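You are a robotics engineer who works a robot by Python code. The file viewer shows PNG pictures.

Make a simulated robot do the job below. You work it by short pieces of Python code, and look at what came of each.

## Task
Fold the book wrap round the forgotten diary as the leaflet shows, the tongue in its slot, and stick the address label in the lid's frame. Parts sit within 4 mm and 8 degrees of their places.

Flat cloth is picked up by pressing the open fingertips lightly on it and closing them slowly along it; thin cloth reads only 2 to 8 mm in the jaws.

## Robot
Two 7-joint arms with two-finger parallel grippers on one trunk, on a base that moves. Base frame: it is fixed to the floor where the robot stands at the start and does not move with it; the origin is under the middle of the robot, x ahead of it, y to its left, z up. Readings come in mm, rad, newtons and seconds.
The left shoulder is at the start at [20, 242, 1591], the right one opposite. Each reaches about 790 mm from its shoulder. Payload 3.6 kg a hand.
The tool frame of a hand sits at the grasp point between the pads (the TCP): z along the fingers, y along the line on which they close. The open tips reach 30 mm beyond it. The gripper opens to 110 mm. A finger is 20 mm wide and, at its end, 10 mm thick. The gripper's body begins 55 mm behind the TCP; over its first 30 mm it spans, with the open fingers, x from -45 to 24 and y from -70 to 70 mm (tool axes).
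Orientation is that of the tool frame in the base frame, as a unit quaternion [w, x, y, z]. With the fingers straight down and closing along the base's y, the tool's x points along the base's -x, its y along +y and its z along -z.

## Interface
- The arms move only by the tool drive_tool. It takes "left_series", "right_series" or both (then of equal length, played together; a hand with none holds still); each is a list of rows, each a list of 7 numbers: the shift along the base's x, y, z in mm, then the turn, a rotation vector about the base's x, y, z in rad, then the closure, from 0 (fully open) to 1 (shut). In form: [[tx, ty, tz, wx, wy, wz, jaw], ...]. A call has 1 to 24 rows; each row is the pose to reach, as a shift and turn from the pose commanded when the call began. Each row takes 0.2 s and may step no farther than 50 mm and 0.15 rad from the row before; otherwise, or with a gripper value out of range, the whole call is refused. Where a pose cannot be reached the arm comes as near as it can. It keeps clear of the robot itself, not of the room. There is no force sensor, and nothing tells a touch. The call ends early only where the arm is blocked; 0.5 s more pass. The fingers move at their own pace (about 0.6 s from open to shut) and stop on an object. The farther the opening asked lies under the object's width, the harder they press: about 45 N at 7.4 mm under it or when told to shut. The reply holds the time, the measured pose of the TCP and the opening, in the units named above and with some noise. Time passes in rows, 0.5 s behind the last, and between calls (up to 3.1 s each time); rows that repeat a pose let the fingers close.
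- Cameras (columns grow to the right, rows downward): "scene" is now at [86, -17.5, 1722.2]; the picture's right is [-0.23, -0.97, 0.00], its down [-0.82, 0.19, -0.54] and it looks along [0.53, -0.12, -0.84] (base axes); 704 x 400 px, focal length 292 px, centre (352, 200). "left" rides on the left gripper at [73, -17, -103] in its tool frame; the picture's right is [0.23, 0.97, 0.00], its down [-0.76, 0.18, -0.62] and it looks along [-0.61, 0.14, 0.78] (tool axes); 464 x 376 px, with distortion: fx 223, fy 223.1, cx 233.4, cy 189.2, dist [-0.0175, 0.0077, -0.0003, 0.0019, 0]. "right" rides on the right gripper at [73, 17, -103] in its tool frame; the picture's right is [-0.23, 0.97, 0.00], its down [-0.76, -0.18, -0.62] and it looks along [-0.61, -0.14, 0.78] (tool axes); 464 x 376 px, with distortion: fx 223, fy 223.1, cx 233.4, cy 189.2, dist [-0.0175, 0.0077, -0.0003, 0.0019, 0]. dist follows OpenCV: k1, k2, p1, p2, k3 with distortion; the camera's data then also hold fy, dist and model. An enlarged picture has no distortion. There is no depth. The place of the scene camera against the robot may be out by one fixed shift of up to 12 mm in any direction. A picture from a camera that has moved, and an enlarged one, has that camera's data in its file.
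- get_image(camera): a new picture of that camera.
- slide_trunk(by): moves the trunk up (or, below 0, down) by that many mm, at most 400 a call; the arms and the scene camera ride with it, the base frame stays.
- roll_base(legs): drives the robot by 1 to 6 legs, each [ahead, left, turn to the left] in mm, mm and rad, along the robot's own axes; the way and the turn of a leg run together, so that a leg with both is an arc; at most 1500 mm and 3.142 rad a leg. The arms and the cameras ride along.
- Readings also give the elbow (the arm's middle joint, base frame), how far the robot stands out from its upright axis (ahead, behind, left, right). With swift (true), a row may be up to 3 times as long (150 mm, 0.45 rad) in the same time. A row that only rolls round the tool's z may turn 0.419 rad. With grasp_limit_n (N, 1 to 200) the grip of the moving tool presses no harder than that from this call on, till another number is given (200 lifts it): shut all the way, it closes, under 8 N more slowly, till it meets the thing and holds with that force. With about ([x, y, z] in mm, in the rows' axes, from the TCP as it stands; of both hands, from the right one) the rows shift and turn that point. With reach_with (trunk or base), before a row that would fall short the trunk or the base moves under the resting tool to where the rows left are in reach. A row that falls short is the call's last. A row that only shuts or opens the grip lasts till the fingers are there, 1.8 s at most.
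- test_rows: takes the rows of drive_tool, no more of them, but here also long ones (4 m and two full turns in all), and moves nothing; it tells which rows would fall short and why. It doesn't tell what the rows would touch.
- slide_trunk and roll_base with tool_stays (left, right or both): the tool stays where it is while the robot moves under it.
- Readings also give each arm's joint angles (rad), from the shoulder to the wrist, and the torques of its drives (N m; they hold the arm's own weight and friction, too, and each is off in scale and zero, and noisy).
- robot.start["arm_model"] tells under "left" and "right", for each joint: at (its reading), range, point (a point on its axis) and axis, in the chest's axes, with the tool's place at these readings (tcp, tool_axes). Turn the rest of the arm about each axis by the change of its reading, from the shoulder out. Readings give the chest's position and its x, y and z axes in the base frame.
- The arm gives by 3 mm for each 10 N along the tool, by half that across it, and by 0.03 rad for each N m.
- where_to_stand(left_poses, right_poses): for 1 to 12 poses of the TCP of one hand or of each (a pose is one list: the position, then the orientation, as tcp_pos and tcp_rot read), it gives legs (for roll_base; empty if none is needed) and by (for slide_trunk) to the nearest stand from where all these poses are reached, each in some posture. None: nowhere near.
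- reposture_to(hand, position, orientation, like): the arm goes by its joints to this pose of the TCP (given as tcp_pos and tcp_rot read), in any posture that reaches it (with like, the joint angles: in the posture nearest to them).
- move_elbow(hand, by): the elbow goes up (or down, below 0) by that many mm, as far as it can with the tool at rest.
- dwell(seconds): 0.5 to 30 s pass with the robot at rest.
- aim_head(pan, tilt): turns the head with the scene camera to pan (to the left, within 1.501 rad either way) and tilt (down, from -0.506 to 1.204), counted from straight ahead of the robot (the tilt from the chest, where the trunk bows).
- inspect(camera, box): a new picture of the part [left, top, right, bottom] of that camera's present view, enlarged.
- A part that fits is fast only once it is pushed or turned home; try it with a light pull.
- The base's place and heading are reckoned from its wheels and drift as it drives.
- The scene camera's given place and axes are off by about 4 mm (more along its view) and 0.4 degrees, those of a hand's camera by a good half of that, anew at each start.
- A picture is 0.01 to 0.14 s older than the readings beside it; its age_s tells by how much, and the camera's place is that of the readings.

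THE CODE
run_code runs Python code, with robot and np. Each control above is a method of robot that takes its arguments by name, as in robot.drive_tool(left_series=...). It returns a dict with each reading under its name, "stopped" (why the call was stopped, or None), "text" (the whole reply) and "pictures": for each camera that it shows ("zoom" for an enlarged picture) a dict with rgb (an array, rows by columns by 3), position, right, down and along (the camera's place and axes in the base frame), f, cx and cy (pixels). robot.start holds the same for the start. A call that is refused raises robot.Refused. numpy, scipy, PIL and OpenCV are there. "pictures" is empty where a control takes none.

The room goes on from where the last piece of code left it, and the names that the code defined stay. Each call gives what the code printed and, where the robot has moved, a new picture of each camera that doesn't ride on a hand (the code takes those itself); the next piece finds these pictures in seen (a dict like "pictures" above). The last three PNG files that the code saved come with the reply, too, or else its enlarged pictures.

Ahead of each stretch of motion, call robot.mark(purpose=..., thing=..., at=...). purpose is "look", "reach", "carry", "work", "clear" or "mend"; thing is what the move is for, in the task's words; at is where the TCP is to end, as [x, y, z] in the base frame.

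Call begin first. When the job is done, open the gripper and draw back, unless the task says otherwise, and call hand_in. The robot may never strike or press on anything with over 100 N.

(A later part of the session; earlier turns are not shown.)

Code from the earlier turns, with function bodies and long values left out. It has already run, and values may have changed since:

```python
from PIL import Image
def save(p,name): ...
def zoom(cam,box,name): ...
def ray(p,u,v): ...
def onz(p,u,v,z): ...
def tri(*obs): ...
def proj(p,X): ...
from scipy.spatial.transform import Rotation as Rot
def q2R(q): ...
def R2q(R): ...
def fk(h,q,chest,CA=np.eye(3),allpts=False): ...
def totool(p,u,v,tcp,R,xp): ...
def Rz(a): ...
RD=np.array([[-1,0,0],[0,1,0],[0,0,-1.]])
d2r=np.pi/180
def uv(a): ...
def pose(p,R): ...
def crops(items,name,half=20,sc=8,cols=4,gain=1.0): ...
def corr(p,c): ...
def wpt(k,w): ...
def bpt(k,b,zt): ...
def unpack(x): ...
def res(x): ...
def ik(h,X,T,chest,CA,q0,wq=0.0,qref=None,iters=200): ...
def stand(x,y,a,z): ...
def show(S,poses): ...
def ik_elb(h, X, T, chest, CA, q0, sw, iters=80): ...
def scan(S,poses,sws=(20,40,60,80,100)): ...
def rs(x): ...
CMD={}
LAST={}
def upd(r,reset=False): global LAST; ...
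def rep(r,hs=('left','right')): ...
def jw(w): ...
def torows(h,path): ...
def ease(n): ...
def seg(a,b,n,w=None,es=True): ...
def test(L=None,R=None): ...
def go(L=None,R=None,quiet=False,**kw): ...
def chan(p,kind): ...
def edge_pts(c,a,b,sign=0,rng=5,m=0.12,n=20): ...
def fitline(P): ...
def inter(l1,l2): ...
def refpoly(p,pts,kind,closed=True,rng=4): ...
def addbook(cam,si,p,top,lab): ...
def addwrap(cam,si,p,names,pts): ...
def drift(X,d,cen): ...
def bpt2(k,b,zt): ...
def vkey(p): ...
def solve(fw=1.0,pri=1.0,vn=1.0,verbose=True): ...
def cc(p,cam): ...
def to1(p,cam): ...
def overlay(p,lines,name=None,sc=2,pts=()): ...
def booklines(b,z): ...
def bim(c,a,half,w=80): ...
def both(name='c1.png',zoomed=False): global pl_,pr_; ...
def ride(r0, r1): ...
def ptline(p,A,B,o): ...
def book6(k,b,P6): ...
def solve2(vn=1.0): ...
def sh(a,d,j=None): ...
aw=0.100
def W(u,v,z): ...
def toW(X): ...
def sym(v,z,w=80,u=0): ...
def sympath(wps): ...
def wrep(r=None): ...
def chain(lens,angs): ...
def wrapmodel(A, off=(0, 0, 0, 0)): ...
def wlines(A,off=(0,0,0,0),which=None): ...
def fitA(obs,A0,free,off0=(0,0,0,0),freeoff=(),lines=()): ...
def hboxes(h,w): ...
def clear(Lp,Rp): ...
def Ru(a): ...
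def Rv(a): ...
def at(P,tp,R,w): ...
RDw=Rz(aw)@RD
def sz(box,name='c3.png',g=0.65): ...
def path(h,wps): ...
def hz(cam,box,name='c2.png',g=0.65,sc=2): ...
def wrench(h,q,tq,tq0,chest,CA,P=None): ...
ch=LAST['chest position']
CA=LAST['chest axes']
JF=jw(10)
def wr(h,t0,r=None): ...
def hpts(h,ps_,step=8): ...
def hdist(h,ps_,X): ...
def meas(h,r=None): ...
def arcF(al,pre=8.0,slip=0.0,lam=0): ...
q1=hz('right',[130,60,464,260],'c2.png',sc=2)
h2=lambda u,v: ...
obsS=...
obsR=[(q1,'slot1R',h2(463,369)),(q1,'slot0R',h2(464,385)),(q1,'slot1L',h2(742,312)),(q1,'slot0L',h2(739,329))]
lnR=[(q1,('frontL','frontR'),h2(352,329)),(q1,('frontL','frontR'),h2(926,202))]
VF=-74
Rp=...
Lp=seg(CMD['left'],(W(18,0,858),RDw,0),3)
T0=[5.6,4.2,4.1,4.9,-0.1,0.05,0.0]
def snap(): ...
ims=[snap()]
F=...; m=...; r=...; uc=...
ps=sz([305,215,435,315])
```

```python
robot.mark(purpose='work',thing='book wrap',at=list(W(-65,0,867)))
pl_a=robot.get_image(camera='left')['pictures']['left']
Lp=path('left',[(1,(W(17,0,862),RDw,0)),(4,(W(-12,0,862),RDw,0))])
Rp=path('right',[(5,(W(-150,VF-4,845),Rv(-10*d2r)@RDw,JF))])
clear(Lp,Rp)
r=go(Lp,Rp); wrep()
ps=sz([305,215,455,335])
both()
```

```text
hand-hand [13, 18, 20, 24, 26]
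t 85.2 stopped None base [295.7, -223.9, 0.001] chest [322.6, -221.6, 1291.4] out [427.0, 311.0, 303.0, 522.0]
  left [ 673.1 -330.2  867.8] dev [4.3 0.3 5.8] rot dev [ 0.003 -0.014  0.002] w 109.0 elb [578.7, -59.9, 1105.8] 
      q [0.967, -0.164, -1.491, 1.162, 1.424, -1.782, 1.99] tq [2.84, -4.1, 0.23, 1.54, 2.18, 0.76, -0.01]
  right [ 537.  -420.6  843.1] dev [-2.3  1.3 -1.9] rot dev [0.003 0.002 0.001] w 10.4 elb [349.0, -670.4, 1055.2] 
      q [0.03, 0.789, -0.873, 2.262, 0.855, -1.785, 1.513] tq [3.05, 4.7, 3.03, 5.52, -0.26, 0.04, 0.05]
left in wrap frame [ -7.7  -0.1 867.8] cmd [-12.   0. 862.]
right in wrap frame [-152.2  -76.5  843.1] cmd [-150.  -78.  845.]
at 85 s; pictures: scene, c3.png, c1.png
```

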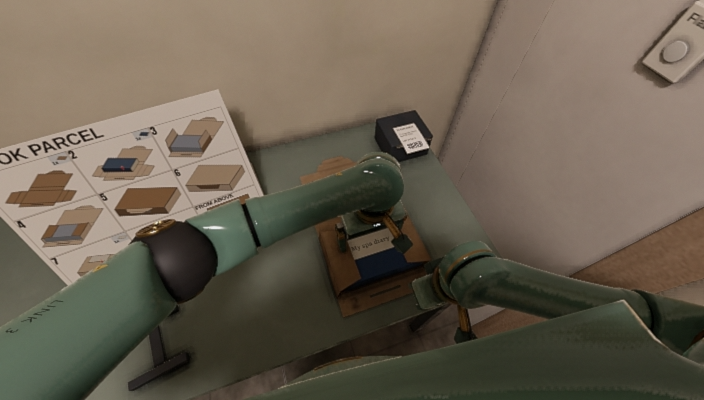

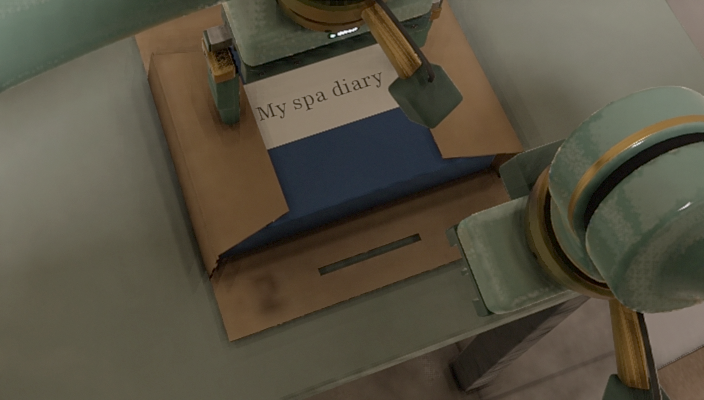

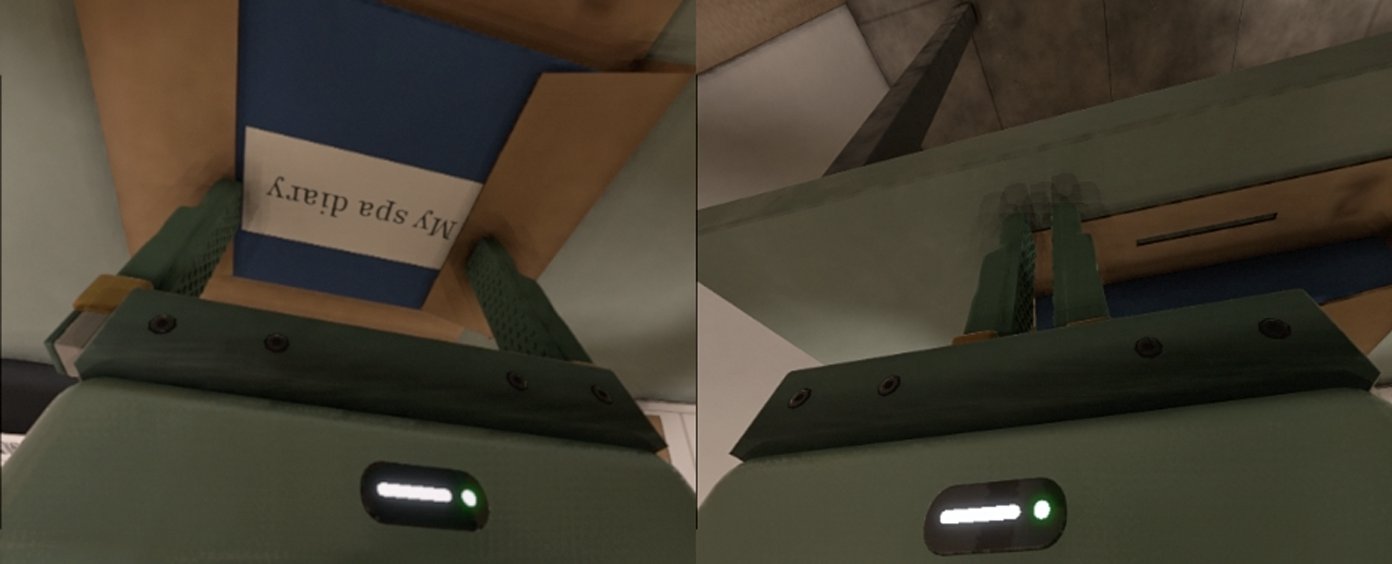

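```python
VF=-76
def Fp(u,z,lam,w=10,v=None): return at(W(u,VF if v is None else v,z),(-10,0,30),Rv(-lam*d2r)@RDw,w)
Lp=path('left',[(7,(W(-72,0,862),RDw,0))])
Rp=path('right',[(5,Fp(-203,815,30)),(3,Fp(-200,786,36))])
clear(Lp,Rp); test(Lp,Rp)
ch=np.array(LAST['chest position']);CA=LAST['chest axes']
q=LAST['right_joint angles']
for x in Rp[::2]+[Rp[-1]]:
    q,e,pts=ik('right',x[0],x[1],ch,CA,q); print(q.round(2),round(e,1),pts[3].round(),pts[5].round())
```

```text
hand-hand [32, 47, 61, 76, 78, 77, 81, 89]
Traceback (most recent call last):
  File "code74", line 6, in <module>
    clear(Lp,Rp); test(Lp,Rp)
                  ~~~~^^^^^^^
  File "code20", line 44, in test
    r=robot.test_rows(**kw); print(r['text']); return r
Refused: give rows for one hand, or as many for the one as for the other
at 85 s; pictures: none, as the robot has not moved
```

```python
def test(L=None,R=None):
    n=max(len(L or []),len(R or [])); kw={}
    idx=np.unique(np.linspace(0,n-1,min(n,24)).round().astype(int))
    if L: L=list(L)+[L[-1]]*(n-len(L)); kw['left_series']=torows('left',[L[i] for i in idx])
    if R: R=list(R)+[R[-1]]*(n-len(R)); kw['right_series']=torows('right',[R[i] for i in idx])
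    r=robot.test_rows(**kw); print(r['text']); return r
def iks(h,P,step=2):
    ch=np.array(LAST['chest position']);CA=LAST['chest axes']; q=LAST[h+'_joint angles']
    for i,x in enumerate(P):
        q,e,pts=ik(h,x[0],x[1],ch,CA,q)
        if i%step==0 or i==len(P)-1: print(i,q.round(2),round(e,1),'elb',pts[3].round(),'wr',pts[5].round())
test(Lp,Rp); iks('right',Rp)
```

```text
every row is in reach
0 [-0.01  0.81 -0.89  2.29  0.76 -1.73  1.52] 0.0 elb [ 341. -674. 1058.] wr [ 489. -427. 1029.]
2 [-0.19  0.89 -0.96  2.34  0.3  -1.51  1.58] 0.0 elb [ 302. -690. 1078.] wr [ 419. -433. 1015.]
4 [-0.32  0.92 -1.02  2.33 -0.07 -1.38  1.69] 0.0 elb [ 277. -696. 1091.] wr [ 368. -437. 1001.]
6 [-0.32  0.89 -1.05  2.22 -0.23 -1.28  1.75] 0.0 elb [ 272. -690. 1086.] wr [ 358. -438.  972.]
7 [-0.33  0.88 -1.06  2.17 -0.32 -1.23  1.78] 0.0 elb [ 270. -687. 1083.] wr [ 353. -439.  958.]
at 85 s; pictures: scene
```

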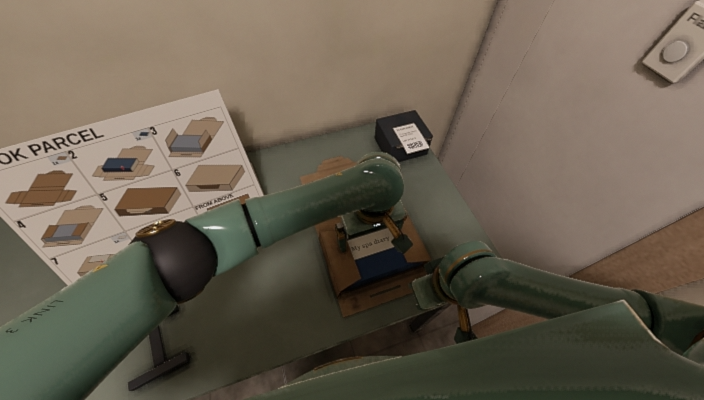

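```python
Rp=path('right',[(5,Fp(-207,815,30)),(3,Fp(-203,786,36))])
r=go(Lp,Rp); wrep()
ps=sz([305,235,475,365])
q1=hz('right',[130,60,464,260],'c2.png',sc=2)
```

```text
t 87.2 stopped None base [295.7, -223.9, 0.001] chest [322.4, -221.3, 1291.4] out [371.0, 311.0, 302.0, 536.0]
  left [ 611.6 -335.6  866.4] dev [2.5 0.9 4.4] rot dev [ 0.005 -0.012  0.   ] w 109.0 elb [573.3, -51.2, 1087.7] 
      q [0.915, -0.141, -1.559, 1.358, 1.422, -1.862, 2.204] tq [3.87, -5.05, 1.23, 2.04, 1.55, 1.24, -0.07]
  right [ 458.1 -426.2  803.6] dev [-2.7  1.6 -0.8] rot dev [ 0.    -0.001 -0.003] w 10.4 elb [265.4, -684.7, 1081.1] 
      q [-0.344, 0.869, -1.058, 2.161, -0.34, -1.227, 1.787] tq [-1.07, 4.84, 0.89, 5.59, -0.45, -0.02, 0.05]
left in wrap frame [-69.4   0.6 866.4] cmd [-72.   0. 862.]
right in wrap frame [-231.2  -74.2  803.6] cmd [-228.7  -76.   804.4]
at 87 s; pictures: scene, c3.png, c2.png
```

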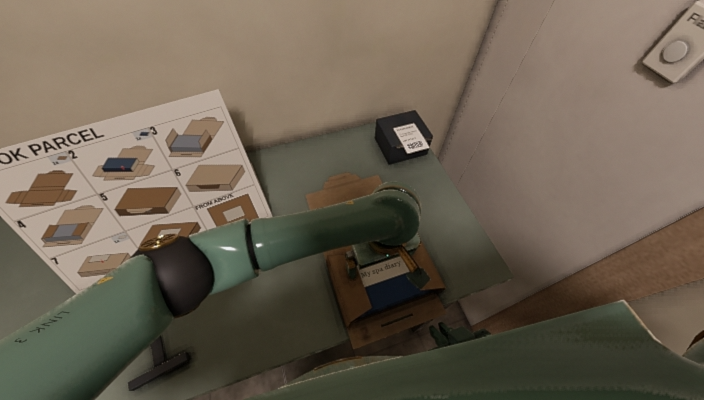

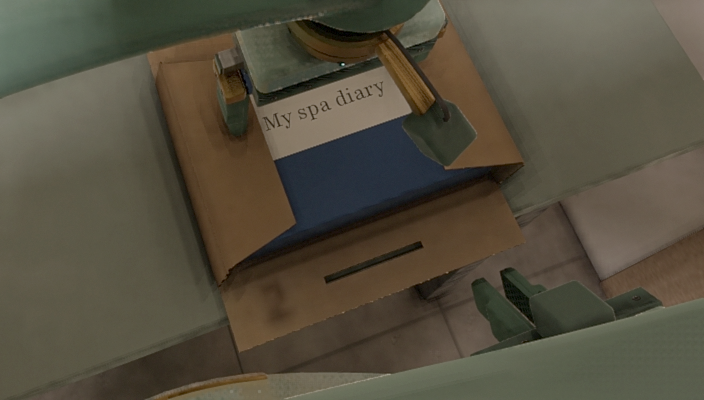

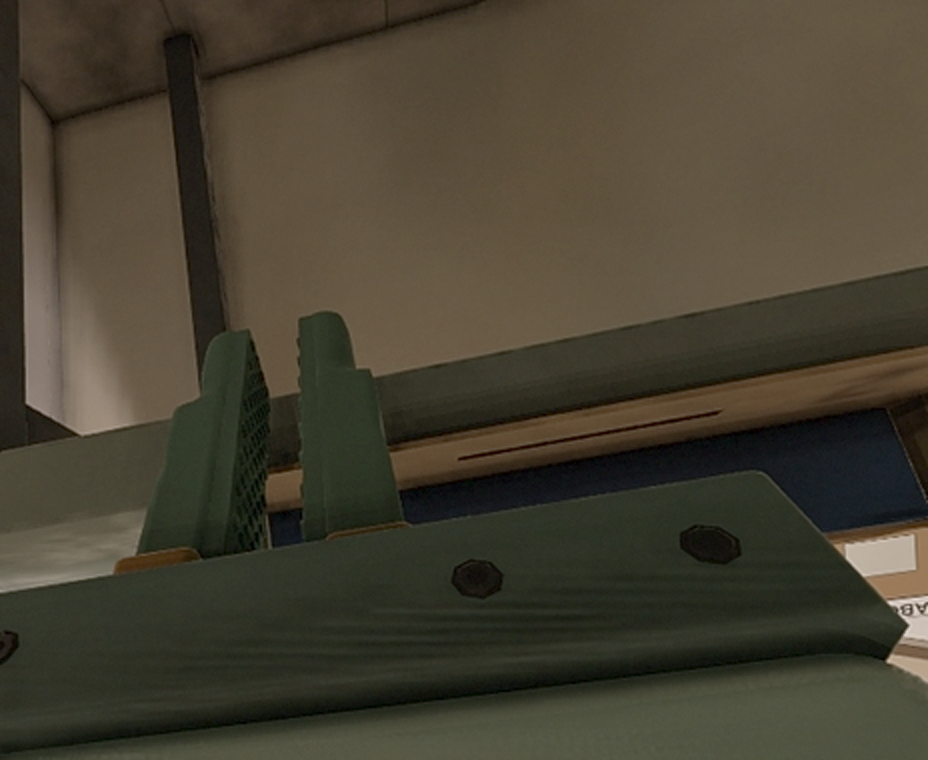

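```python
A,off=fitA([(ps,'frontL',(240,352)),(ps,'frontR',(526,240)),(ps,'slot1L',(327,283)),(ps,'slot0R',(420,241)),(ps,'flapLN',(296,223)),(ps,'sideRN',(523,163)),(ps,'flapRN',(446,168))],[99,82,84,95,0,0,0,0,0],[0,2],off0=(-85,0,0,0),freeoff=(0,1,2))
uh=off[0]-71.9; print(uh)
robot.mark(purpose='work',thing='front wall of the book wrap',at=list(W(uh-15,VF,848)))
wps=[(2,Fp(-187,786,36))]
for al,lam in ((8,36),(19,36),(32,34),(45,31),(58,27),(70,23)):
    eu=uh-39.2*np.cos(al*d2r)-np.sin(al*d2r); ez=800.5+39.2*np.sin(al*d2r)-np.cos(al*d2r)
    wps.append((1,Fp(eu+14*np.sin(lam*d2r)+2,ez-14*np.cos(lam*d2r)+1.5,lam)))
wps+=[(1,Fp(uh-2,828,21)),(1,Fp(uh+3,829,20)),(1,Fp(uh+6,829,20))]
Rp=path('right',wps); clear([meas('left')],Rp)
```

```text
A [99.5 82.  78.5 95.   0.   0.   0.   0.   0. ] off [-84.925  -0.69    0.006   0.   ] res [ 0.6  0.1  0.1  0.9 -0.2 -0.4  0.2 -1.5 -0.   0.9 -0.8  1.3  0.1 -1.2]
-156.82510534059114
hand-hand [88, 82, 75, 70, 60, 48, 34, 23, 19, 18, 16]
at 87 s; pictures: none, as the robot has not moved
```

```python
r=go(None,Rp); wrep()
print(wr('right',[1.5,4.8,2.0,5.5,-0.3,0.05,0.05]))
ps=sz([305,235,475,365])
q1=hz('right',[130,60,464,260],'c2.png',sc=2)
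```

```text
t 89.8 stopped None base [295.6, -223.9, 0.001] chest [321.1, -221.7, 1290.3] out [371.0, 311.0, 302.0, 535.0]
  right [ 513.5 -422.6  853.3] dev [-5.2 -0.7 -0.5] rot dev [-0.     0.015  0.002] w 10.4 elb [313.6, -681.3, 1065.5] 
      q [-0.124, 0.846, -0.894, 2.368, 0.527, -1.649, 1.536] tq [7.91, 3.75, 6.82, 6.15, -2.5, 0.13, 0.04]
left in wrap frame [-69.1   0.4 866.4] cmd [-72.   0. 862.]
right in wrap frame [-175.7  -76.1  853.3] cmd [-170.5  -76.   853.8]
[-13.34  -0.17  -0.25   0.    -0.13  -0.01]
at 90 s; pictures: scene, c3.png, c2.png
```

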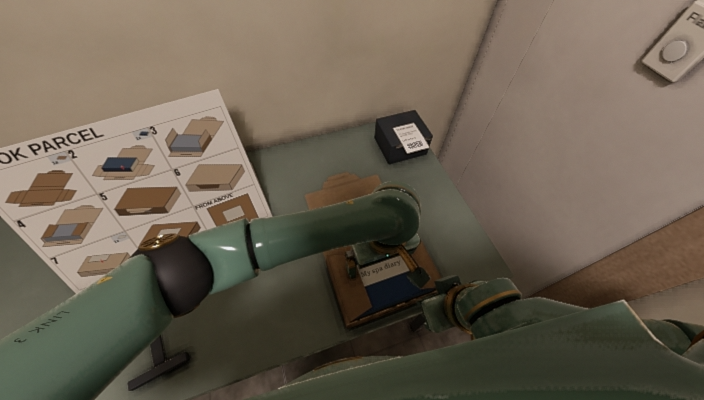

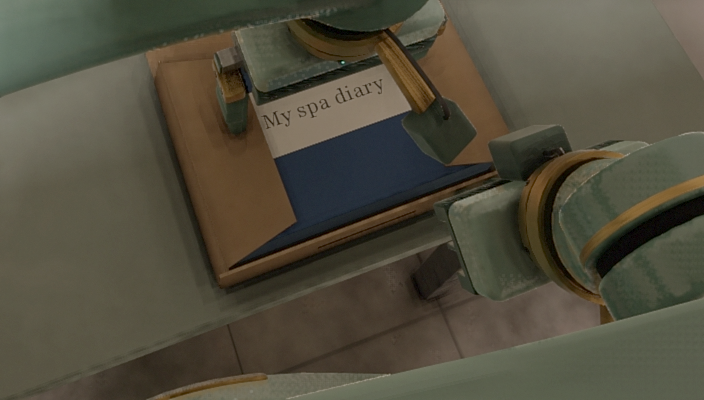

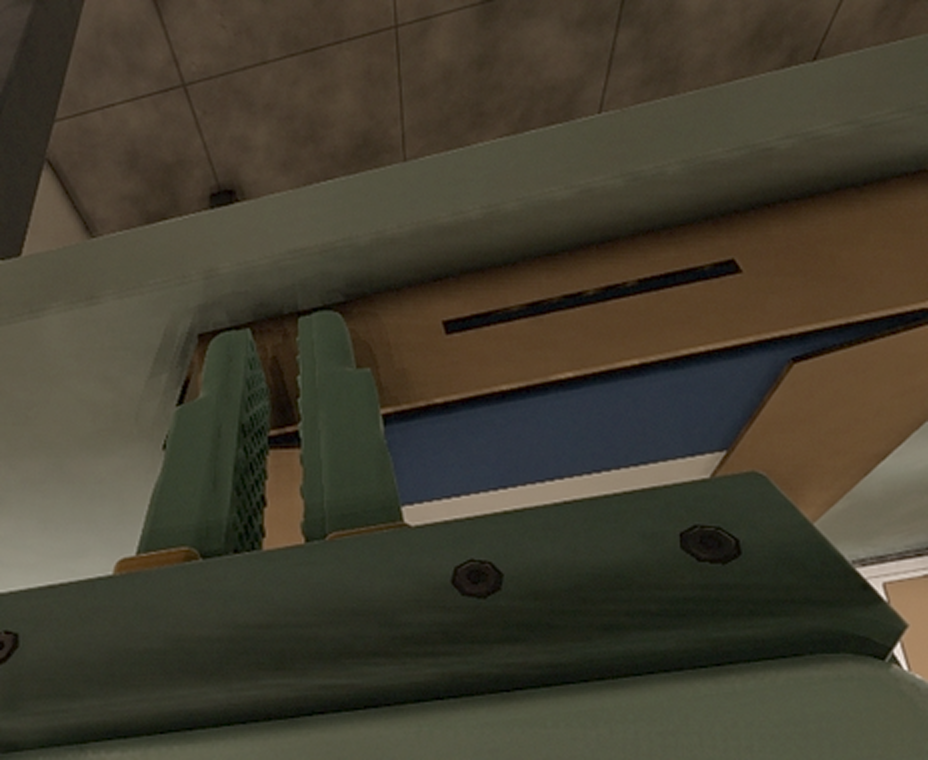

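```python
robot.mark(purpose='work',thing='book wrap',at=list(W(-21,0,867)))
Lp=path('left',[(7,(W(-20,0,862),RDw,0))])
Rp=seg(CMD['right'],sh(CMD['right'],uv(aw)*47),7)
r=go(Lp,Rp); wrep()
print(wr('right',[3.5,4.8,3.0,5.5,-0.3,0.05,0.05]))
robot.mark(purpose='clear',thing='front wall of the book wrap',at=list(W(-165,-100,850)))
r=go(None,path('right',[(4,Fp(-152,822,15,v=-90))]))
ps=sz([305,215,455,335])
q1=hz('right',[130,60,464,260],'c2.png',sc=2)
```

```text
t 91.4 stopped None base [295.7, -223.9, 0.001] chest [321.0, -221.3, 1290.7] out [418.0, 311.0, 303.0, 520.0]
  left [ 658.8 -331.9  868.4] dev [-2.1 -0.6  6.4] rot dev [0.002 0.002 0.012] w 109.0 elb [580.6, -54.2, 1099.5] 
      q [0.953, -0.157, -1.491, 1.199, 1.438, -1.805, 2.032] tq [9.85, -1.18, 2.17, -0.73, -1.32, -0.12, -0.44]
  right [ 561.5 -417.9  854.1] dev [-4.  -0.7  0.3] rot dev [-0.003  0.003 -0.001] w 10.4 elb [342.4, -665.7, 1050.7] 
      q [-0.005, 0.777, -0.85, 2.281, 0.646, -1.677, 1.47] tq [5.44, 4.04, 4.51, 5.58, -0.81, 0.14, 0.02]
left in wrap frame [-22.1  -0.4 868.4] cmd [-20.   0. 862.]
right in wrap frame [-127.5  -76.3  854.1] cmd [-123.5  -76.   853.8]
[-4.17 -0.29 -0.01 -0.   -0.14 -0.02]
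t 93.3 stopped None base [295.7, -223.9, 0.001] chest [320.5, -220.8, 1289.9] out [418.0, 311.0, 303.0, 540.0]
  right [ 518.9 -434.9  846.7] dev [-2.3  0.9 -1.7] rot dev [0.001 0.001 0.003] w 10.4 elb [326.4, -686.5, 1072.5] 
      q [-0.08, 0.869, -0.862, 2.332, 0.667, -1.653, 1.503] tq [2.66, 4.98, 3.0, 5.38, -0.2, 0.07, 0.0]
at 93 s; pictures: scene, c3.png, c2.png
```

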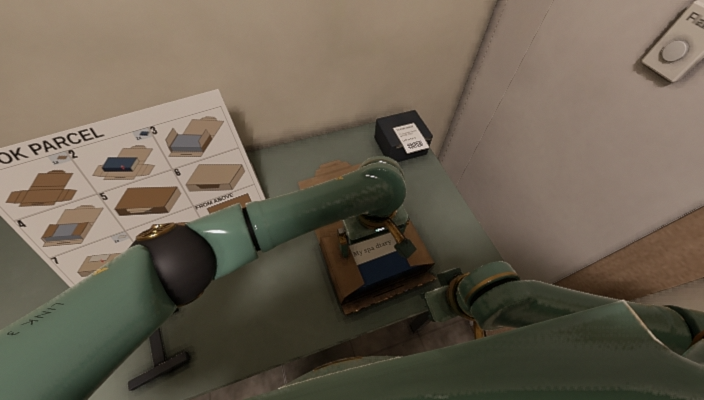

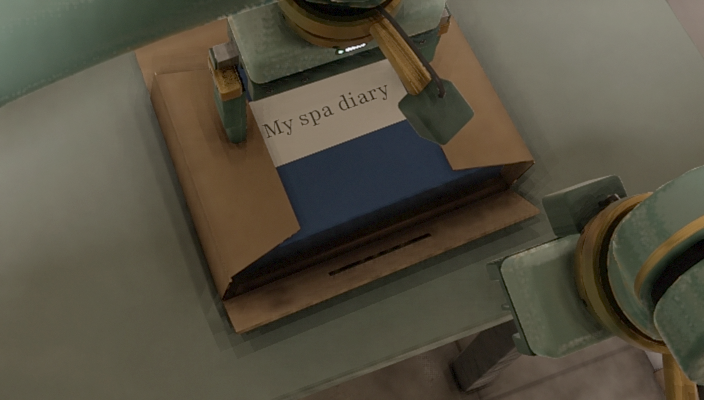

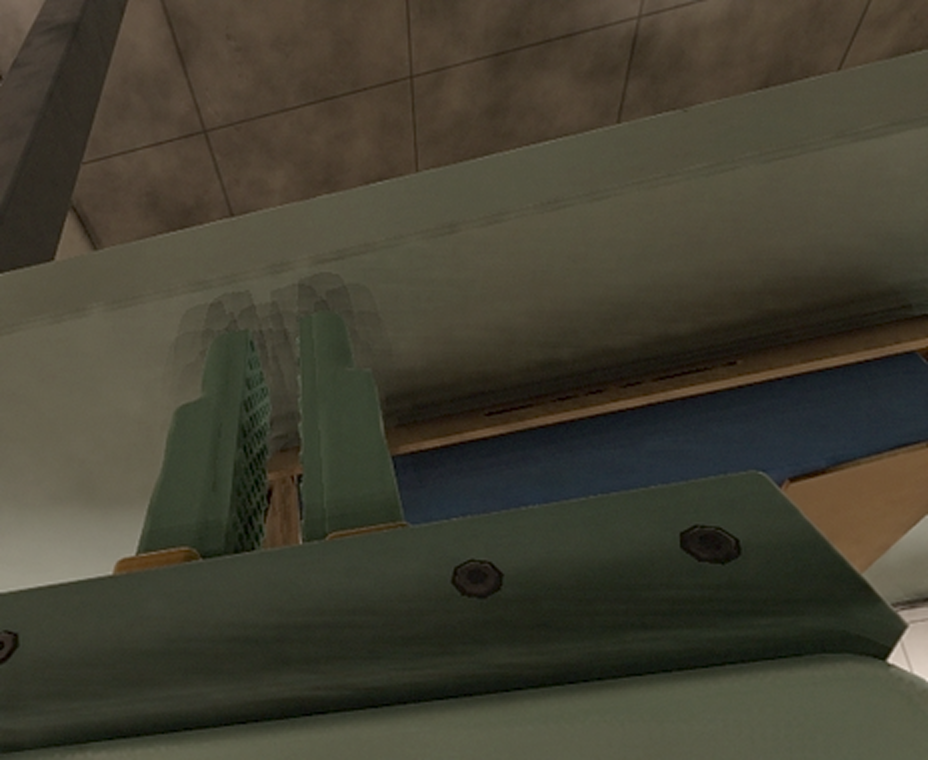

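```python
A,off=fitA([(ps,'frontL',(237,333)),(ps,'frontR',(539,213)),(ps,'baseNL',(224,300)),(ps,'flapLN',(299,229)),(ps,'sideRN',(534,162)),(ps,'flapRN',(453,170)),(ps,'sideLN',(232,277))],[99,82,80,99,45,0,0,0,0],[0,2,4],off0=(-38,0,0,0),freeoff=(0,1,2),lines=[(q1,('frontL','frontR'),h2(400,451)),(q1,('frontL','frontR'),h2(926,344))])
Image.fromarray(np.hstack([overlay(ps,wlines(A,off))[:760,200:1200],overlay(q1,wlines(A,off))])).save('c1.png')
print(wr('right',[2.66,4.98,3.0,5.38,-0.2,0.07,0.0]))
```

```text
A [100.9  82.   78.1  99.   44.1   0.    0.    0.    0. ] off [-35.911  -1.423   0.034   0.   ] res [ 0.9  1.   1.8  0.6 -2.1 -1.5  1.6 -0.4 -1.1  0.7 -0.1 -1.6 -0.6  1.8 -0.4 -1.2]
[0. 0. 0. 0. 0. 0.]
at 93 s; pictures: c1.png
```

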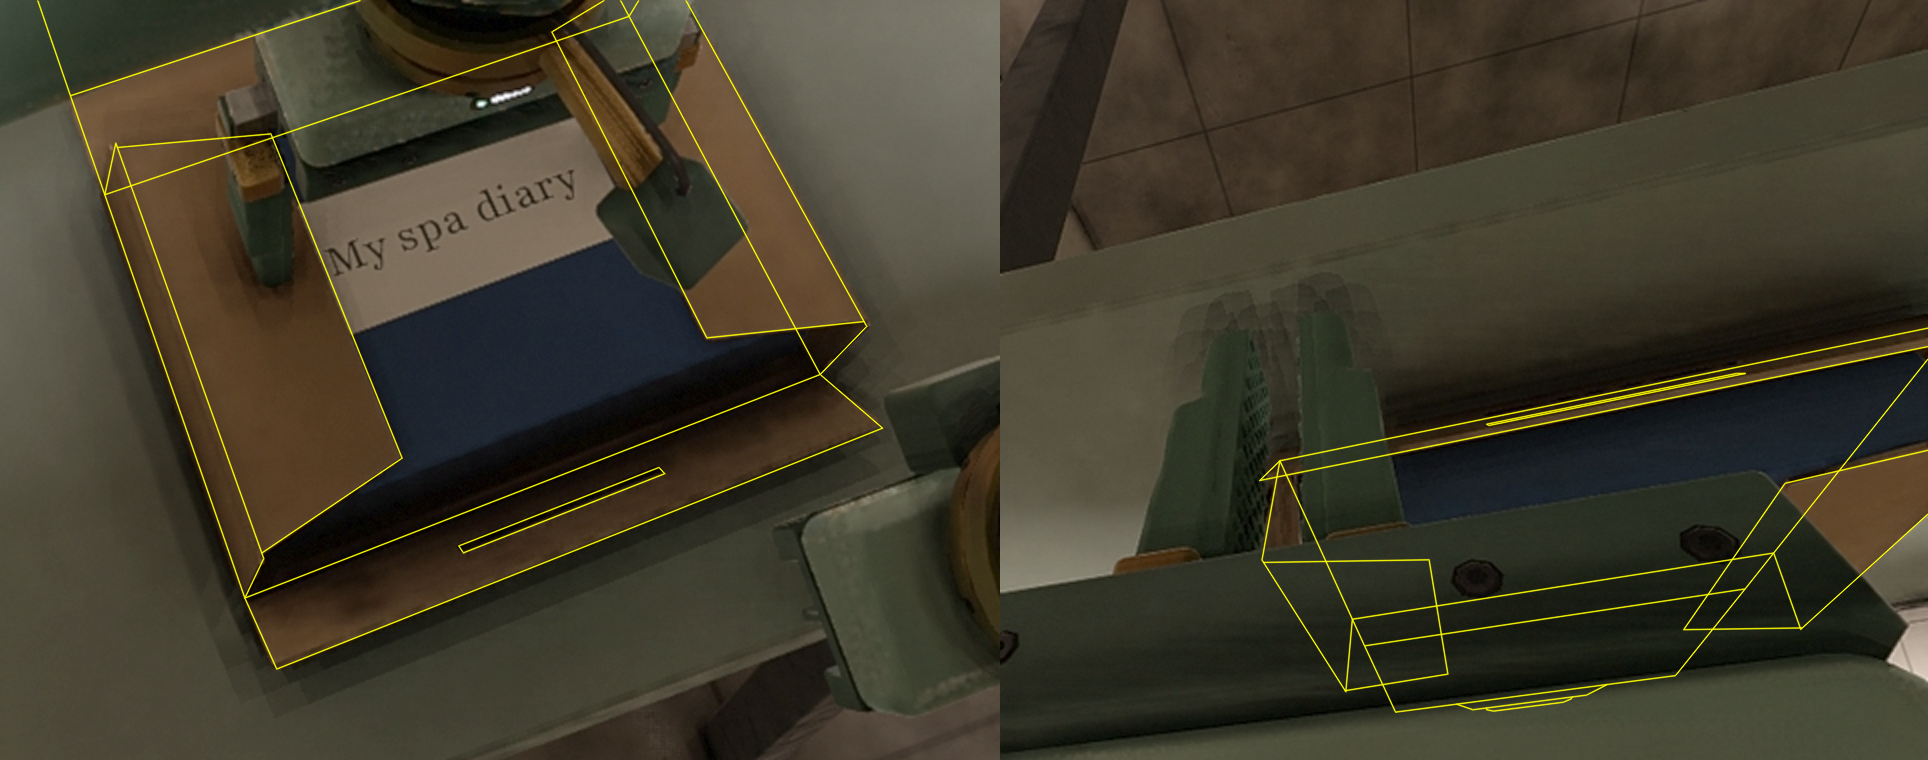

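```python
WC=W(off[0],off[1],0); aw=aw+off[2]; print(WC,aw)
AW=np.array([100.9,80,78,100,44,0,0,0,0.])
e1=sz([365,100,445,170],'c1.png',0.7)
e2=sz([285,145,385,205],'c2.png',0.7)
overlay(e2,wlines(AW),'c2.png')
```

```text
[ 645.17574972 -334.29750731    0.        ] 0.1336840634598719
at 93 s; pictures: c1.png, c2.png
```

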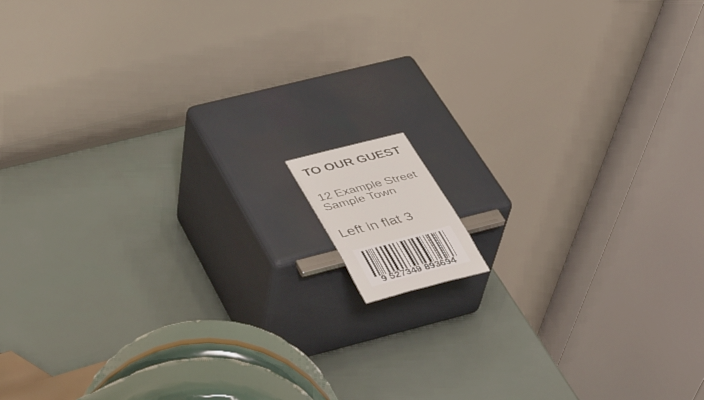

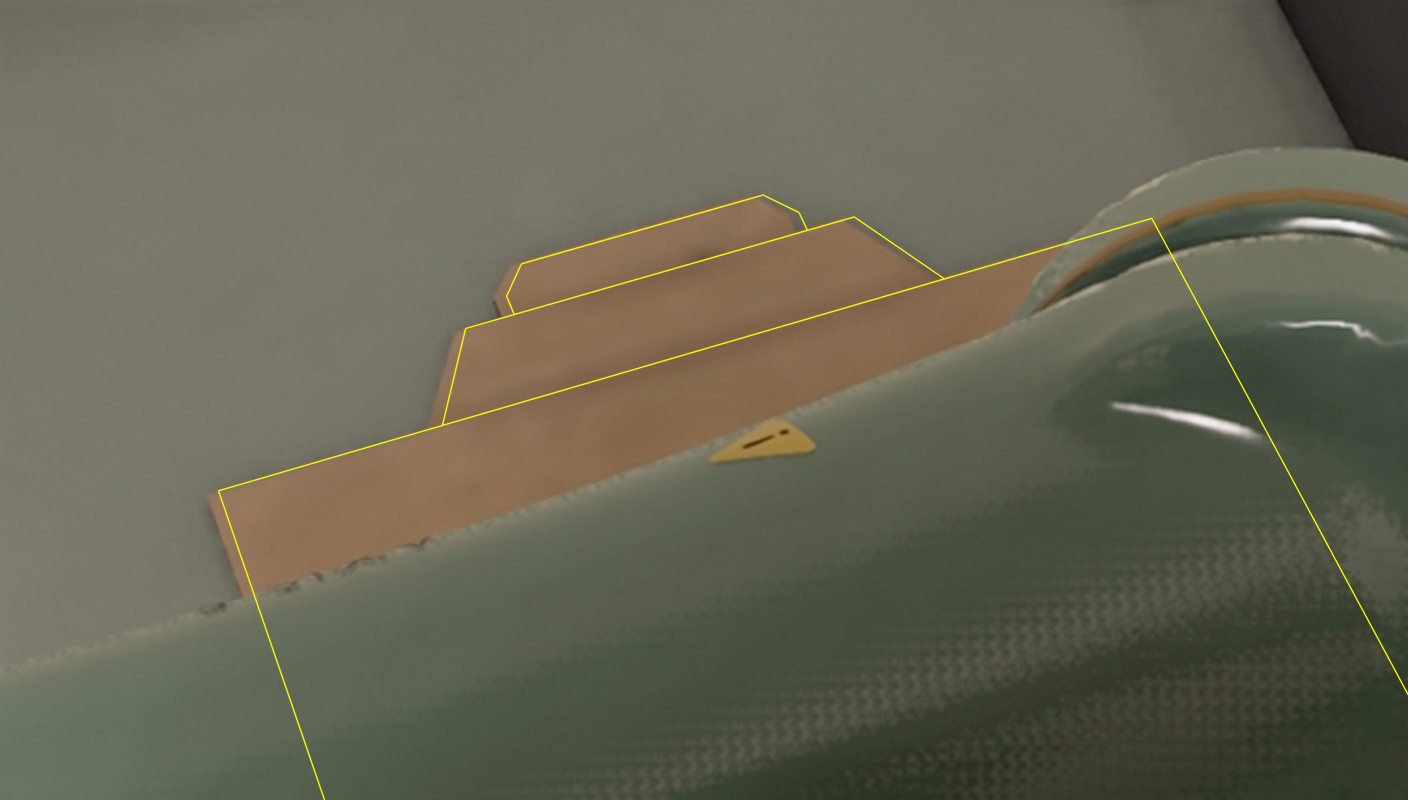

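```python
aw+=0.006
Xb=onz(e1,177,215,800); o,d=ray(e1,187,107); t=((Xb[:2]-o[:2])@d[:2])/(d[:2]@d[:2]); print('FL bottom',Xb.round(1),'top',(o+t*d).round(1))
Xb=onz(e1,478,312,800); o,d=ray(e1,513,209); t=((Xb[:2]-o[:2])@d[:2])/(d[:2]@d[:2]); print('NR bottom',Xb.round(1),'top',(o+t*d).round(1))
ztop=(o+t*d)[2]
for x in ((286,160),(404,132),(490,271),(366,303)): print('label',onz(e1,*x,ztop+1).round(1),toW(onz(e1,*x,ztop+1)).round(1))
for x in ((187,107),(412,55),(513,209),(275,266)): print('top',onz(e1,*x,ztop).round(1),toW(onz(e1,*x,ztop)).round(1))
RDw=Rz(aw)@RD; RRs=Rz(aw+np.pi/2)@RD; RLs=Rz(aw-np.pi/2)@RD
wrep(); print(Rot.from_matrix(meas('left')[1]@RDw.T).as_rotvec().round(3))
```

```text
FL bottom [1001.7 -438.3  800. ] top [1001.8 -438.1  871.4]
NR bottom [ 905.2 -565.3  800. ] top [ 904.9 -565.7  870.2]
label [ 957.3 -473.5  871.2] [ 289.7 -181.4  871.2]
label [ 962.8 -533.6  871.2] [ 286.8 -241.6  871.2]
label [ 870.5 -540.9  871.2] [ 194.3 -235.9  871.2]
label [ 864.8 -480.9  871.2] [ 197.1 -175.8  871.2]
top [1003.1 -438.6  870.2] [ 340.  -153.1  870.2]
top [1014.4 -556.5  870.2] [ 334.7 -271.4  870.2]
top [ 904.9 -565.7  870.2] [ 225.  -265.3  870.2]
top [ 895.5 -449.   870.2] [ 231.9 -148.4  870.2]
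left in wrap frame [ 14.3   0.3 868.4] cmd [ 16.    0.8 862. ]
right in wrap frame [-139.1  -82.   846.7] cmd [-136.9  -83.2  848.4]
[-0.002  0.004 -0.03 ]
at 93 s; pictures: none, as the robot has not moved
```

```python
mL=meas('left'); yL=CMD['left'][1]
Pc=mL[0]+mL[1]@np.array([10,0,30]); Pc[2]=837.3-4.5
def Hlean(lam,dz=0,du=0): return at(Pc+np.array([0,0,dz])+uv(aw)*du,(10,0,30),Rot.from_rotvec(-lam*d2r*yL[:,1]).as_matrix()@yL,110)
Lp=[tuple(CMD['left'])]*4+[Hlean(50*t) for t in ease(12)]
print(Lp[-1][1][:,2].round(2))
VL=-77
def Fl(u,z,tilt,w,v=None): return at(W(u,VL if v is None else v,z),(0,-(min(w,108.6))/2,30),Rv(tilt*d2r)@RRs,w)
Fa=(W(-110,-175,900),Rz(aw+0.35)@Rv(-8*d2r)@RD,jw(50)); Fb=(W(90,-165,915),Rz(aw+1.25)@RD,jw(100))
Rp=seg(CMD['right'],Fa,4)+seg(Fa,Fb,7,es=False)+seg(Fb,Fl(266,830,2,110),4,es=False)+seg(Fl(266,830,2,110),Fl(266,806,2,110),2)
clear(Lp,Rp); test(Lp,Rp+[Fl(266,799,2,110)]); iks('left',Lp,4); iks('right',Rp,4)
```

```text
[ 0.76  0.08 -0.64]
hand-hand [52, 53, 71, 84, 73, 61, 42, 40, 42, 55, 75, 76, 83, 103, 128, 128, 129]
every row is in reach
0 [ 0.95 -0.16 -1.49  1.17  1.42 -1.78  2.  ] 0.0 elb [ 575.  -59. 1097.] wr [ 661. -331. 1052.]
4 [ 0.95 -0.16 -1.51  1.21  1.39 -1.79  2.04] 0.0 elb [ 575.  -57. 1096.] wr [ 650. -333. 1053.]
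8 [ 0.93 -0.15 -1.67  1.38  1.11 -1.85  2.32] 0.0 elb [ 570.  -55. 1090.] wr [ 582. -340. 1042.]
12 [ 0.89 -0.19 -1.83  1.41  0.86 -1.99  2.56] 0.0 elb [ 554.  -67. 1078.] wr [ 520. -346. 1011.]
15 [ 0.84 -0.23 -1.93  1.36  0.72 -2.08  2.69] 0.0 elb [ 539.  -78. 1068.] wr [ 488. -349.  982.]
0 [-0.04  0.95 -0.84  2.35  0.76 -1.62  1.42] 0.0 elb [ 337. -703. 1088.] wr [ 483. -458. 1042.]
4 [ 0.23  1.18 -0.77  2.25  1.32 -1.54  0.76] 0.0 elb [ 383. -743. 1156.] wr [ 571. -532. 1091.]
8 [ 0.62  0.86 -0.85  1.86  1.57 -1.89  0.23] 0.0 elb [ 471. -684. 1110.] wr [ 697. -502. 1101.]
12 [ 0.87  0.43 -0.91  1.25  1.48 -1.93 -0.34] 0.0 elb [ 563. -573. 1098.] wr [ 815. -433. 1078.]
16 [ 1.07  0.02 -0.96  0.41  1.28 -1.54 -0.94] 0.0 elb [ 612. -445. 1135.] wr [ 873. -380. 1028.]
at 93 s; pictures: scene
```

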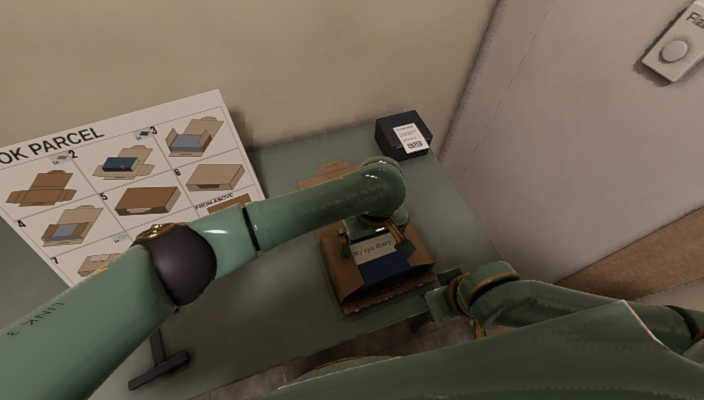

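```python
Fa=(W(-122,-112,880),Rz(aw+0.7)@Rv(-6*d2r)@RD,jw(40)); Fa2=(W(-80,-138,884),Rz(aw+1.3)@RD,jw(70)); Fb=(W(70,-140,886),RRs,jw(110)); Fc=(W(150,-105,880),RRs,0.0)
Rp=seg(CMD['right'],Fa,6,es=False)+seg(Fa,Fa2,5,es=False)+seg(Fa2,Fb,4,es=False)+seg(Fb,Fc,2,es=False)+seg(Fc,Fl(254,822,1.7,110),2,es=False)+[Fl(255,812,1.7,110)]
Lp=[tuple(CMD['left'])]*12+[Hlean(50*t,du=-14*t) for t in ease(12)]
clear(Lp,Rp); test(Lp,Rp); iks('right',Rp,2)
```

```text
hand-hand [46, 45, 45, 45, 46, 48, 48, 49, 51, 51, 48, 29, 22, 22, 43, 46, 77, 97, 120, 123, 125, 127, 130, 131]
every row is in reach
0 [-0.03  0.92 -0.87  2.34  0.75 -1.64  1.38] 0.0 elb [ 338. -697. 1081.] wr [ 481. -449. 1038.]
2 [ 0.07  0.99 -0.89  2.35  0.92 -1.61  1.13] 0.0 elb [ 358. -711. 1099.] wr [ 499. -463. 1051.]
4 [ 0.17  1.04 -0.92  2.34  1.09 -1.62  0.87] 0.0 elb [ 375. -720. 1114.] wr [ 519. -474. 1063.]
6 [ 0.26  1.05 -0.94  2.31  1.22 -1.66  0.62] 0.0 elb [ 390. -722. 1120.] wr [ 541. -480. 1070.]
8 [ 0.34  1.03 -0.96  2.25  1.31 -1.72  0.38] 0.0 elb [ 405. -719. 1120.] wr [ 564. -482. 1072.]
10 [ 0.42  1.01 -0.98  2.19  1.38 -1.78  0.14] 0.0 elb [ 419. -714. 1120.] wr [ 585. -482. 1074.]
12 [ 0.58  0.86 -0.97  1.95  1.48 -1.86 -0.09] 0.0 elb [ 463. -683. 1103.] wr [ 660. -473. 1075.]
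14 [ 0.72  0.69 -0.96  1.66  1.52 -1.9  -0.35] 0.0 elb [ 509. -644. 1097.] wr [ 734. -463. 1076.]
16 [ 0.87  0.42 -0.97  1.26  1.45 -1.87 -0.48] 0.0 elb [ 563. -569. 1097.] wr [ 808. -417. 1070.]
18 [ 1.    0.15 -0.98  0.74  1.35 -1.69 -0.74] 0.0 elb [ 600. -487. 1116.] wr [ 860. -382. 1044.]
19 [ 1.01  0.13 -0.98  0.67  1.32 -1.64 -0.78] 0.0 elb [ 602. -479. 1117.] wr [ 861. -382. 1034.]
at 93 s; pictures: scene
```

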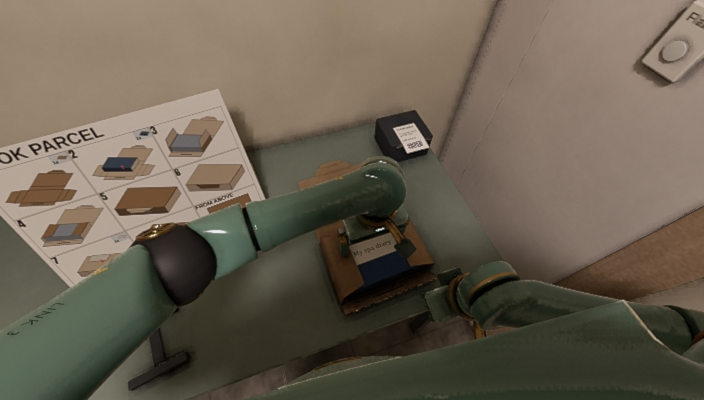

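```python
pp=sz([440,170,704,360],'c1.png',0.7)
pw_=cc(seen['scene'],'scene')
print(onz(pw_,463,320,0).round())
```

```text
[ 554. -793.    0.]
at 93 s; pictures: c1.png
```

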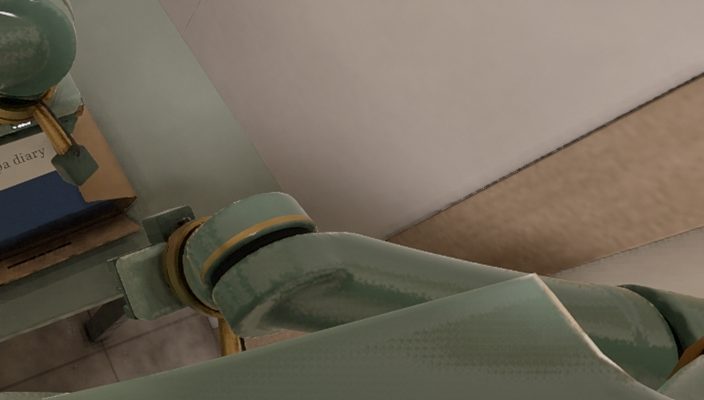

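```python
robot.mark(purpose='reach',thing='lid of the book wrap',at=list(Rp[-1][0]))
r=robot.move_elbow(hand='right',by=-50); upd(r); rep(r,['right'])
r=go(Lp,Rp); wrep()
ps=sz([275,130,475,335])
both()
```

```text
t 94.7 stopped None base [295.7, -223.9, 0.001] chest [320.4, -221.0, 1290.1] out [418.0, 311.0, 303.0, 410.0]
  right [ 519.2 -434.5  847.2] dev [-2.   1.3 -1.2] rot dev [0.002 0.003 0.003] w 10.4 elb [214.2, -564.4, 1025.4] 
      q [-0.478, 0.358, -0.298, 2.332, 0.585, -1.749, 0.897] tq [-0.01, 2.72, 1.06, 6.17, -0.2, 0.09, 0.1]
t 100.8 stopped None base [295.7, -223.9, 0.001] chest [322.0, -219.9, 1290.3] out [631.0, 311.0, 305.0, 319.0]
  left [ 619.4 -337.5  863.1] dev [ 0.5 -0.7  3.4] rot dev [ 0.006 -0.018  0.006] w 109.2 elb [505.3, -75.8, 1041.1] 
      q [0.682, -0.211, -1.798, 1.372, 0.534, -2.138, 2.587] tq [2.4, -5.37, 1.76, 2.7, 1.88, 1.7, 0.1]
  right [ 854.  -380.1  841.3] dev [-1.5  2.4 -2.3] rot dev [-0.001 -0.001  0.   ] w 110.3 elb [591.5, -464.6, 1102.3] 
      q [0.922, 0.066, -0.682, 0.689, 1.079, -1.738, -0.817] tq [15.91, -0.95, 2.64, 4.96, -0.13, -0.02, 0.05]
left in wrap frame [-26.    0.4 863.1] cmd [-26.4   1.2 859.7]
right in wrap frame [200.4 -74.4 841.3] cmd [201.6 -77.  843.6]
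at 101 s; pictures: scene, c3.png, c1.png
```

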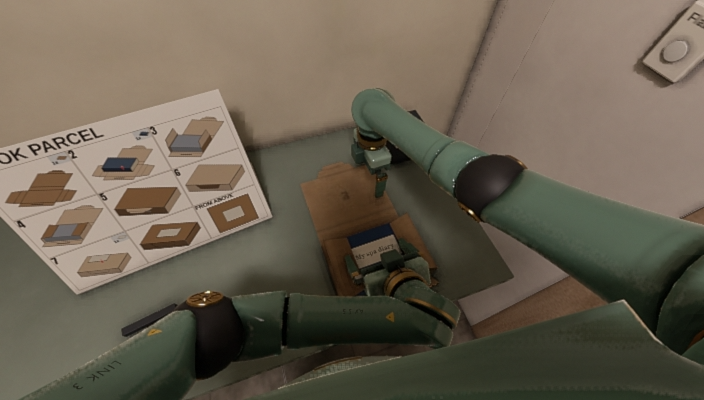

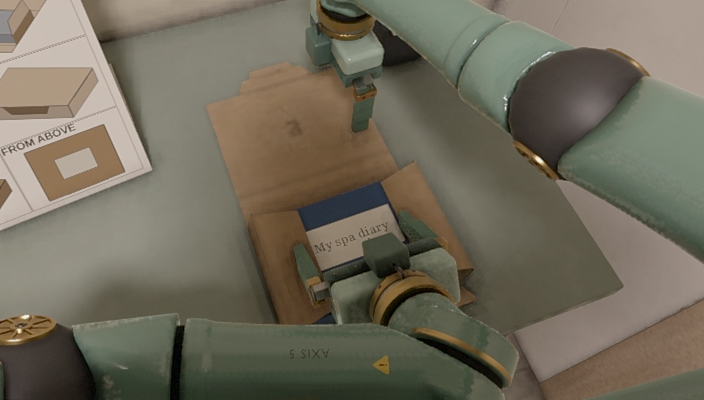

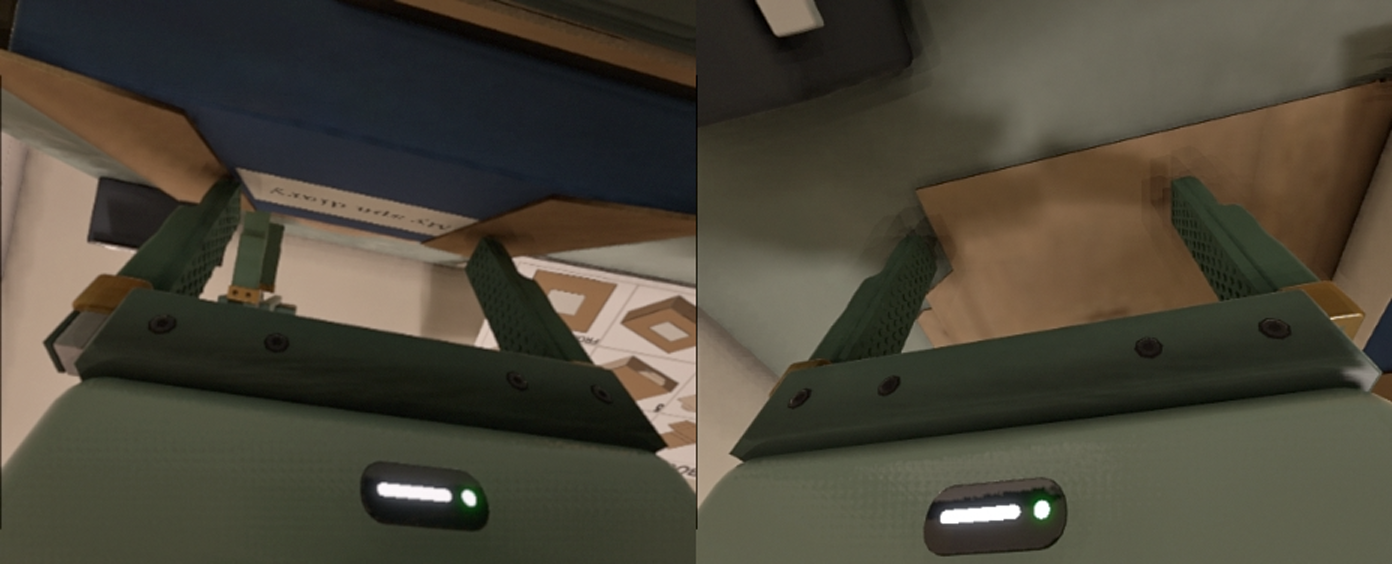

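```python
q1=hz('right',[110,100,240,230],'c2.png',sc=2)
prc=cc(pr_,'right')
def tippos(h,tp,r=None): m=meas(h,r); return toW(m[0]+m[1]@np.array(tp,float))
print('far pad',tippos('right',(0,-55,30)).round(1),'near pad',tippos('right',(0,55,30)).round(1))
A,off=fitA([(prc,'lidFR',(147,125.7)),(prc,'lip0R',(171,180)),(ps,'lidFL',(206,104))],AW,[],off0=(-12,0,0,0),freeoff=(0,1,2),lines=[(prc,('lidFR','backR'),(440,60.5))])
overlay(q1,wlines(A,off),'c2.png')
```

```text
far pad [254.5 -74.4 809.8] near pad [144.6 -74.5 812.9]
A [100.9  80.   78.  100.   44.    0.    0.    0.    0. ] off [-9.404  4.131 -0.03   0.   ] res [-0.7 -0.5  0.4  0.1 -0.2  0.8  0.3]
at 101 s; pictures: c2.png
```

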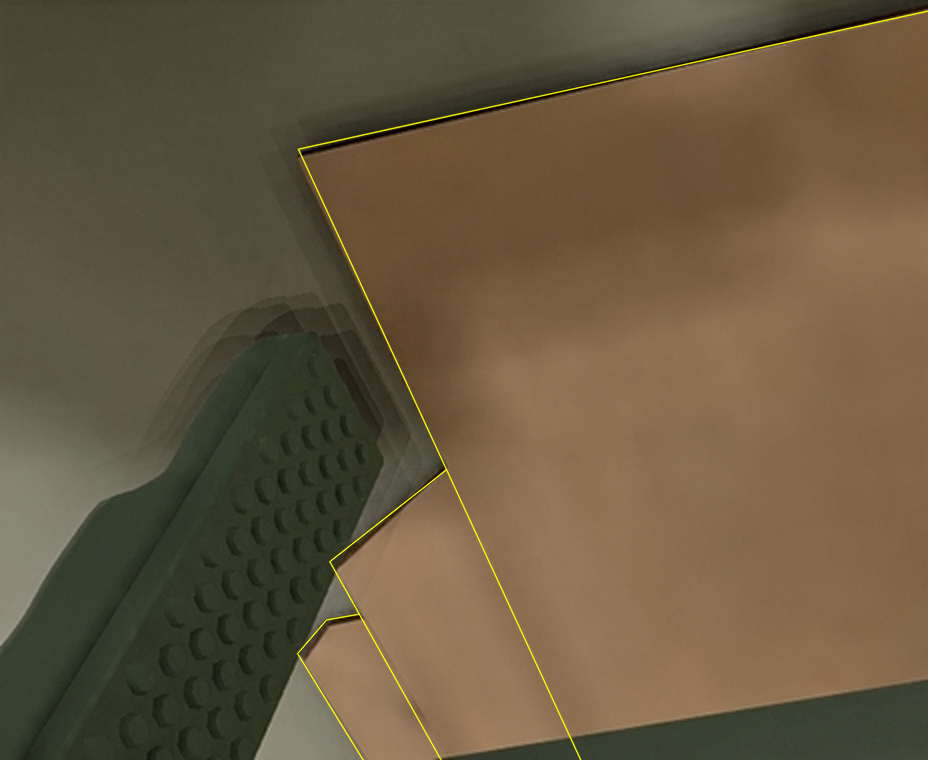

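```python
WC=W(off[0],off[1],0); aw+=off[2]; RDw=Rz(aw)@RD; RRs=Rz(aw+np.pi/2)@RD; RLs=Rz(aw-np.pi/2)@RD; print(WC,aw)
def Fl(u,z,tilt,w,v=None): return at(W(u,VL if v is None else v,z),(0,-w/2,30),Rv(tilt*d2r)@RRs,w)
VL=-79
T0=[15.9,-0.95,2.64,4.96,-0.13,-0.02,0.05]
r=go(None,path('right',[(2,Fl(266,800.5,1.8,110)),(3,Fl(258.5,800.5,1.8,110))]))
print('far pad',tippos('right',(0,-55,30)).round(1),'near pad',tippos('right',(0,55,30)).round(1),wr('right',T0))
q1=hz('right',[125,135,205,205],'c2.png',sc=2)
```

```text
[ 635.288728   -331.51646701    0.        ] 0.11006647704762818
t 102.0 stopped None base [295.8, -223.9, 0.001] chest [322.3, -219.9, 1290.3] out [625.0, 311.0, 305.0, 325.0]
  right [ 850.9 -387.7  831.7] dev [ 3.7 -0.1 -0.5] rot dev [-0.002 -0.016 -0.005] w 110.3 elb [586.6, -472.8, 1093.7] 
      q [0.89, 0.086, -0.681, 0.724, 1.063, -1.717, -0.789] tq [11.41, -1.21, 1.98, 3.58, 0.73, -0.87, 0.01]
far pad [262.7 -79.9 800.8] near pad [152.7 -79.3 802.6] [ 8.16 -1.19  0.65 -0.16  0.01 -0.02]
at 102 s; pictures: scene, c2.png
```

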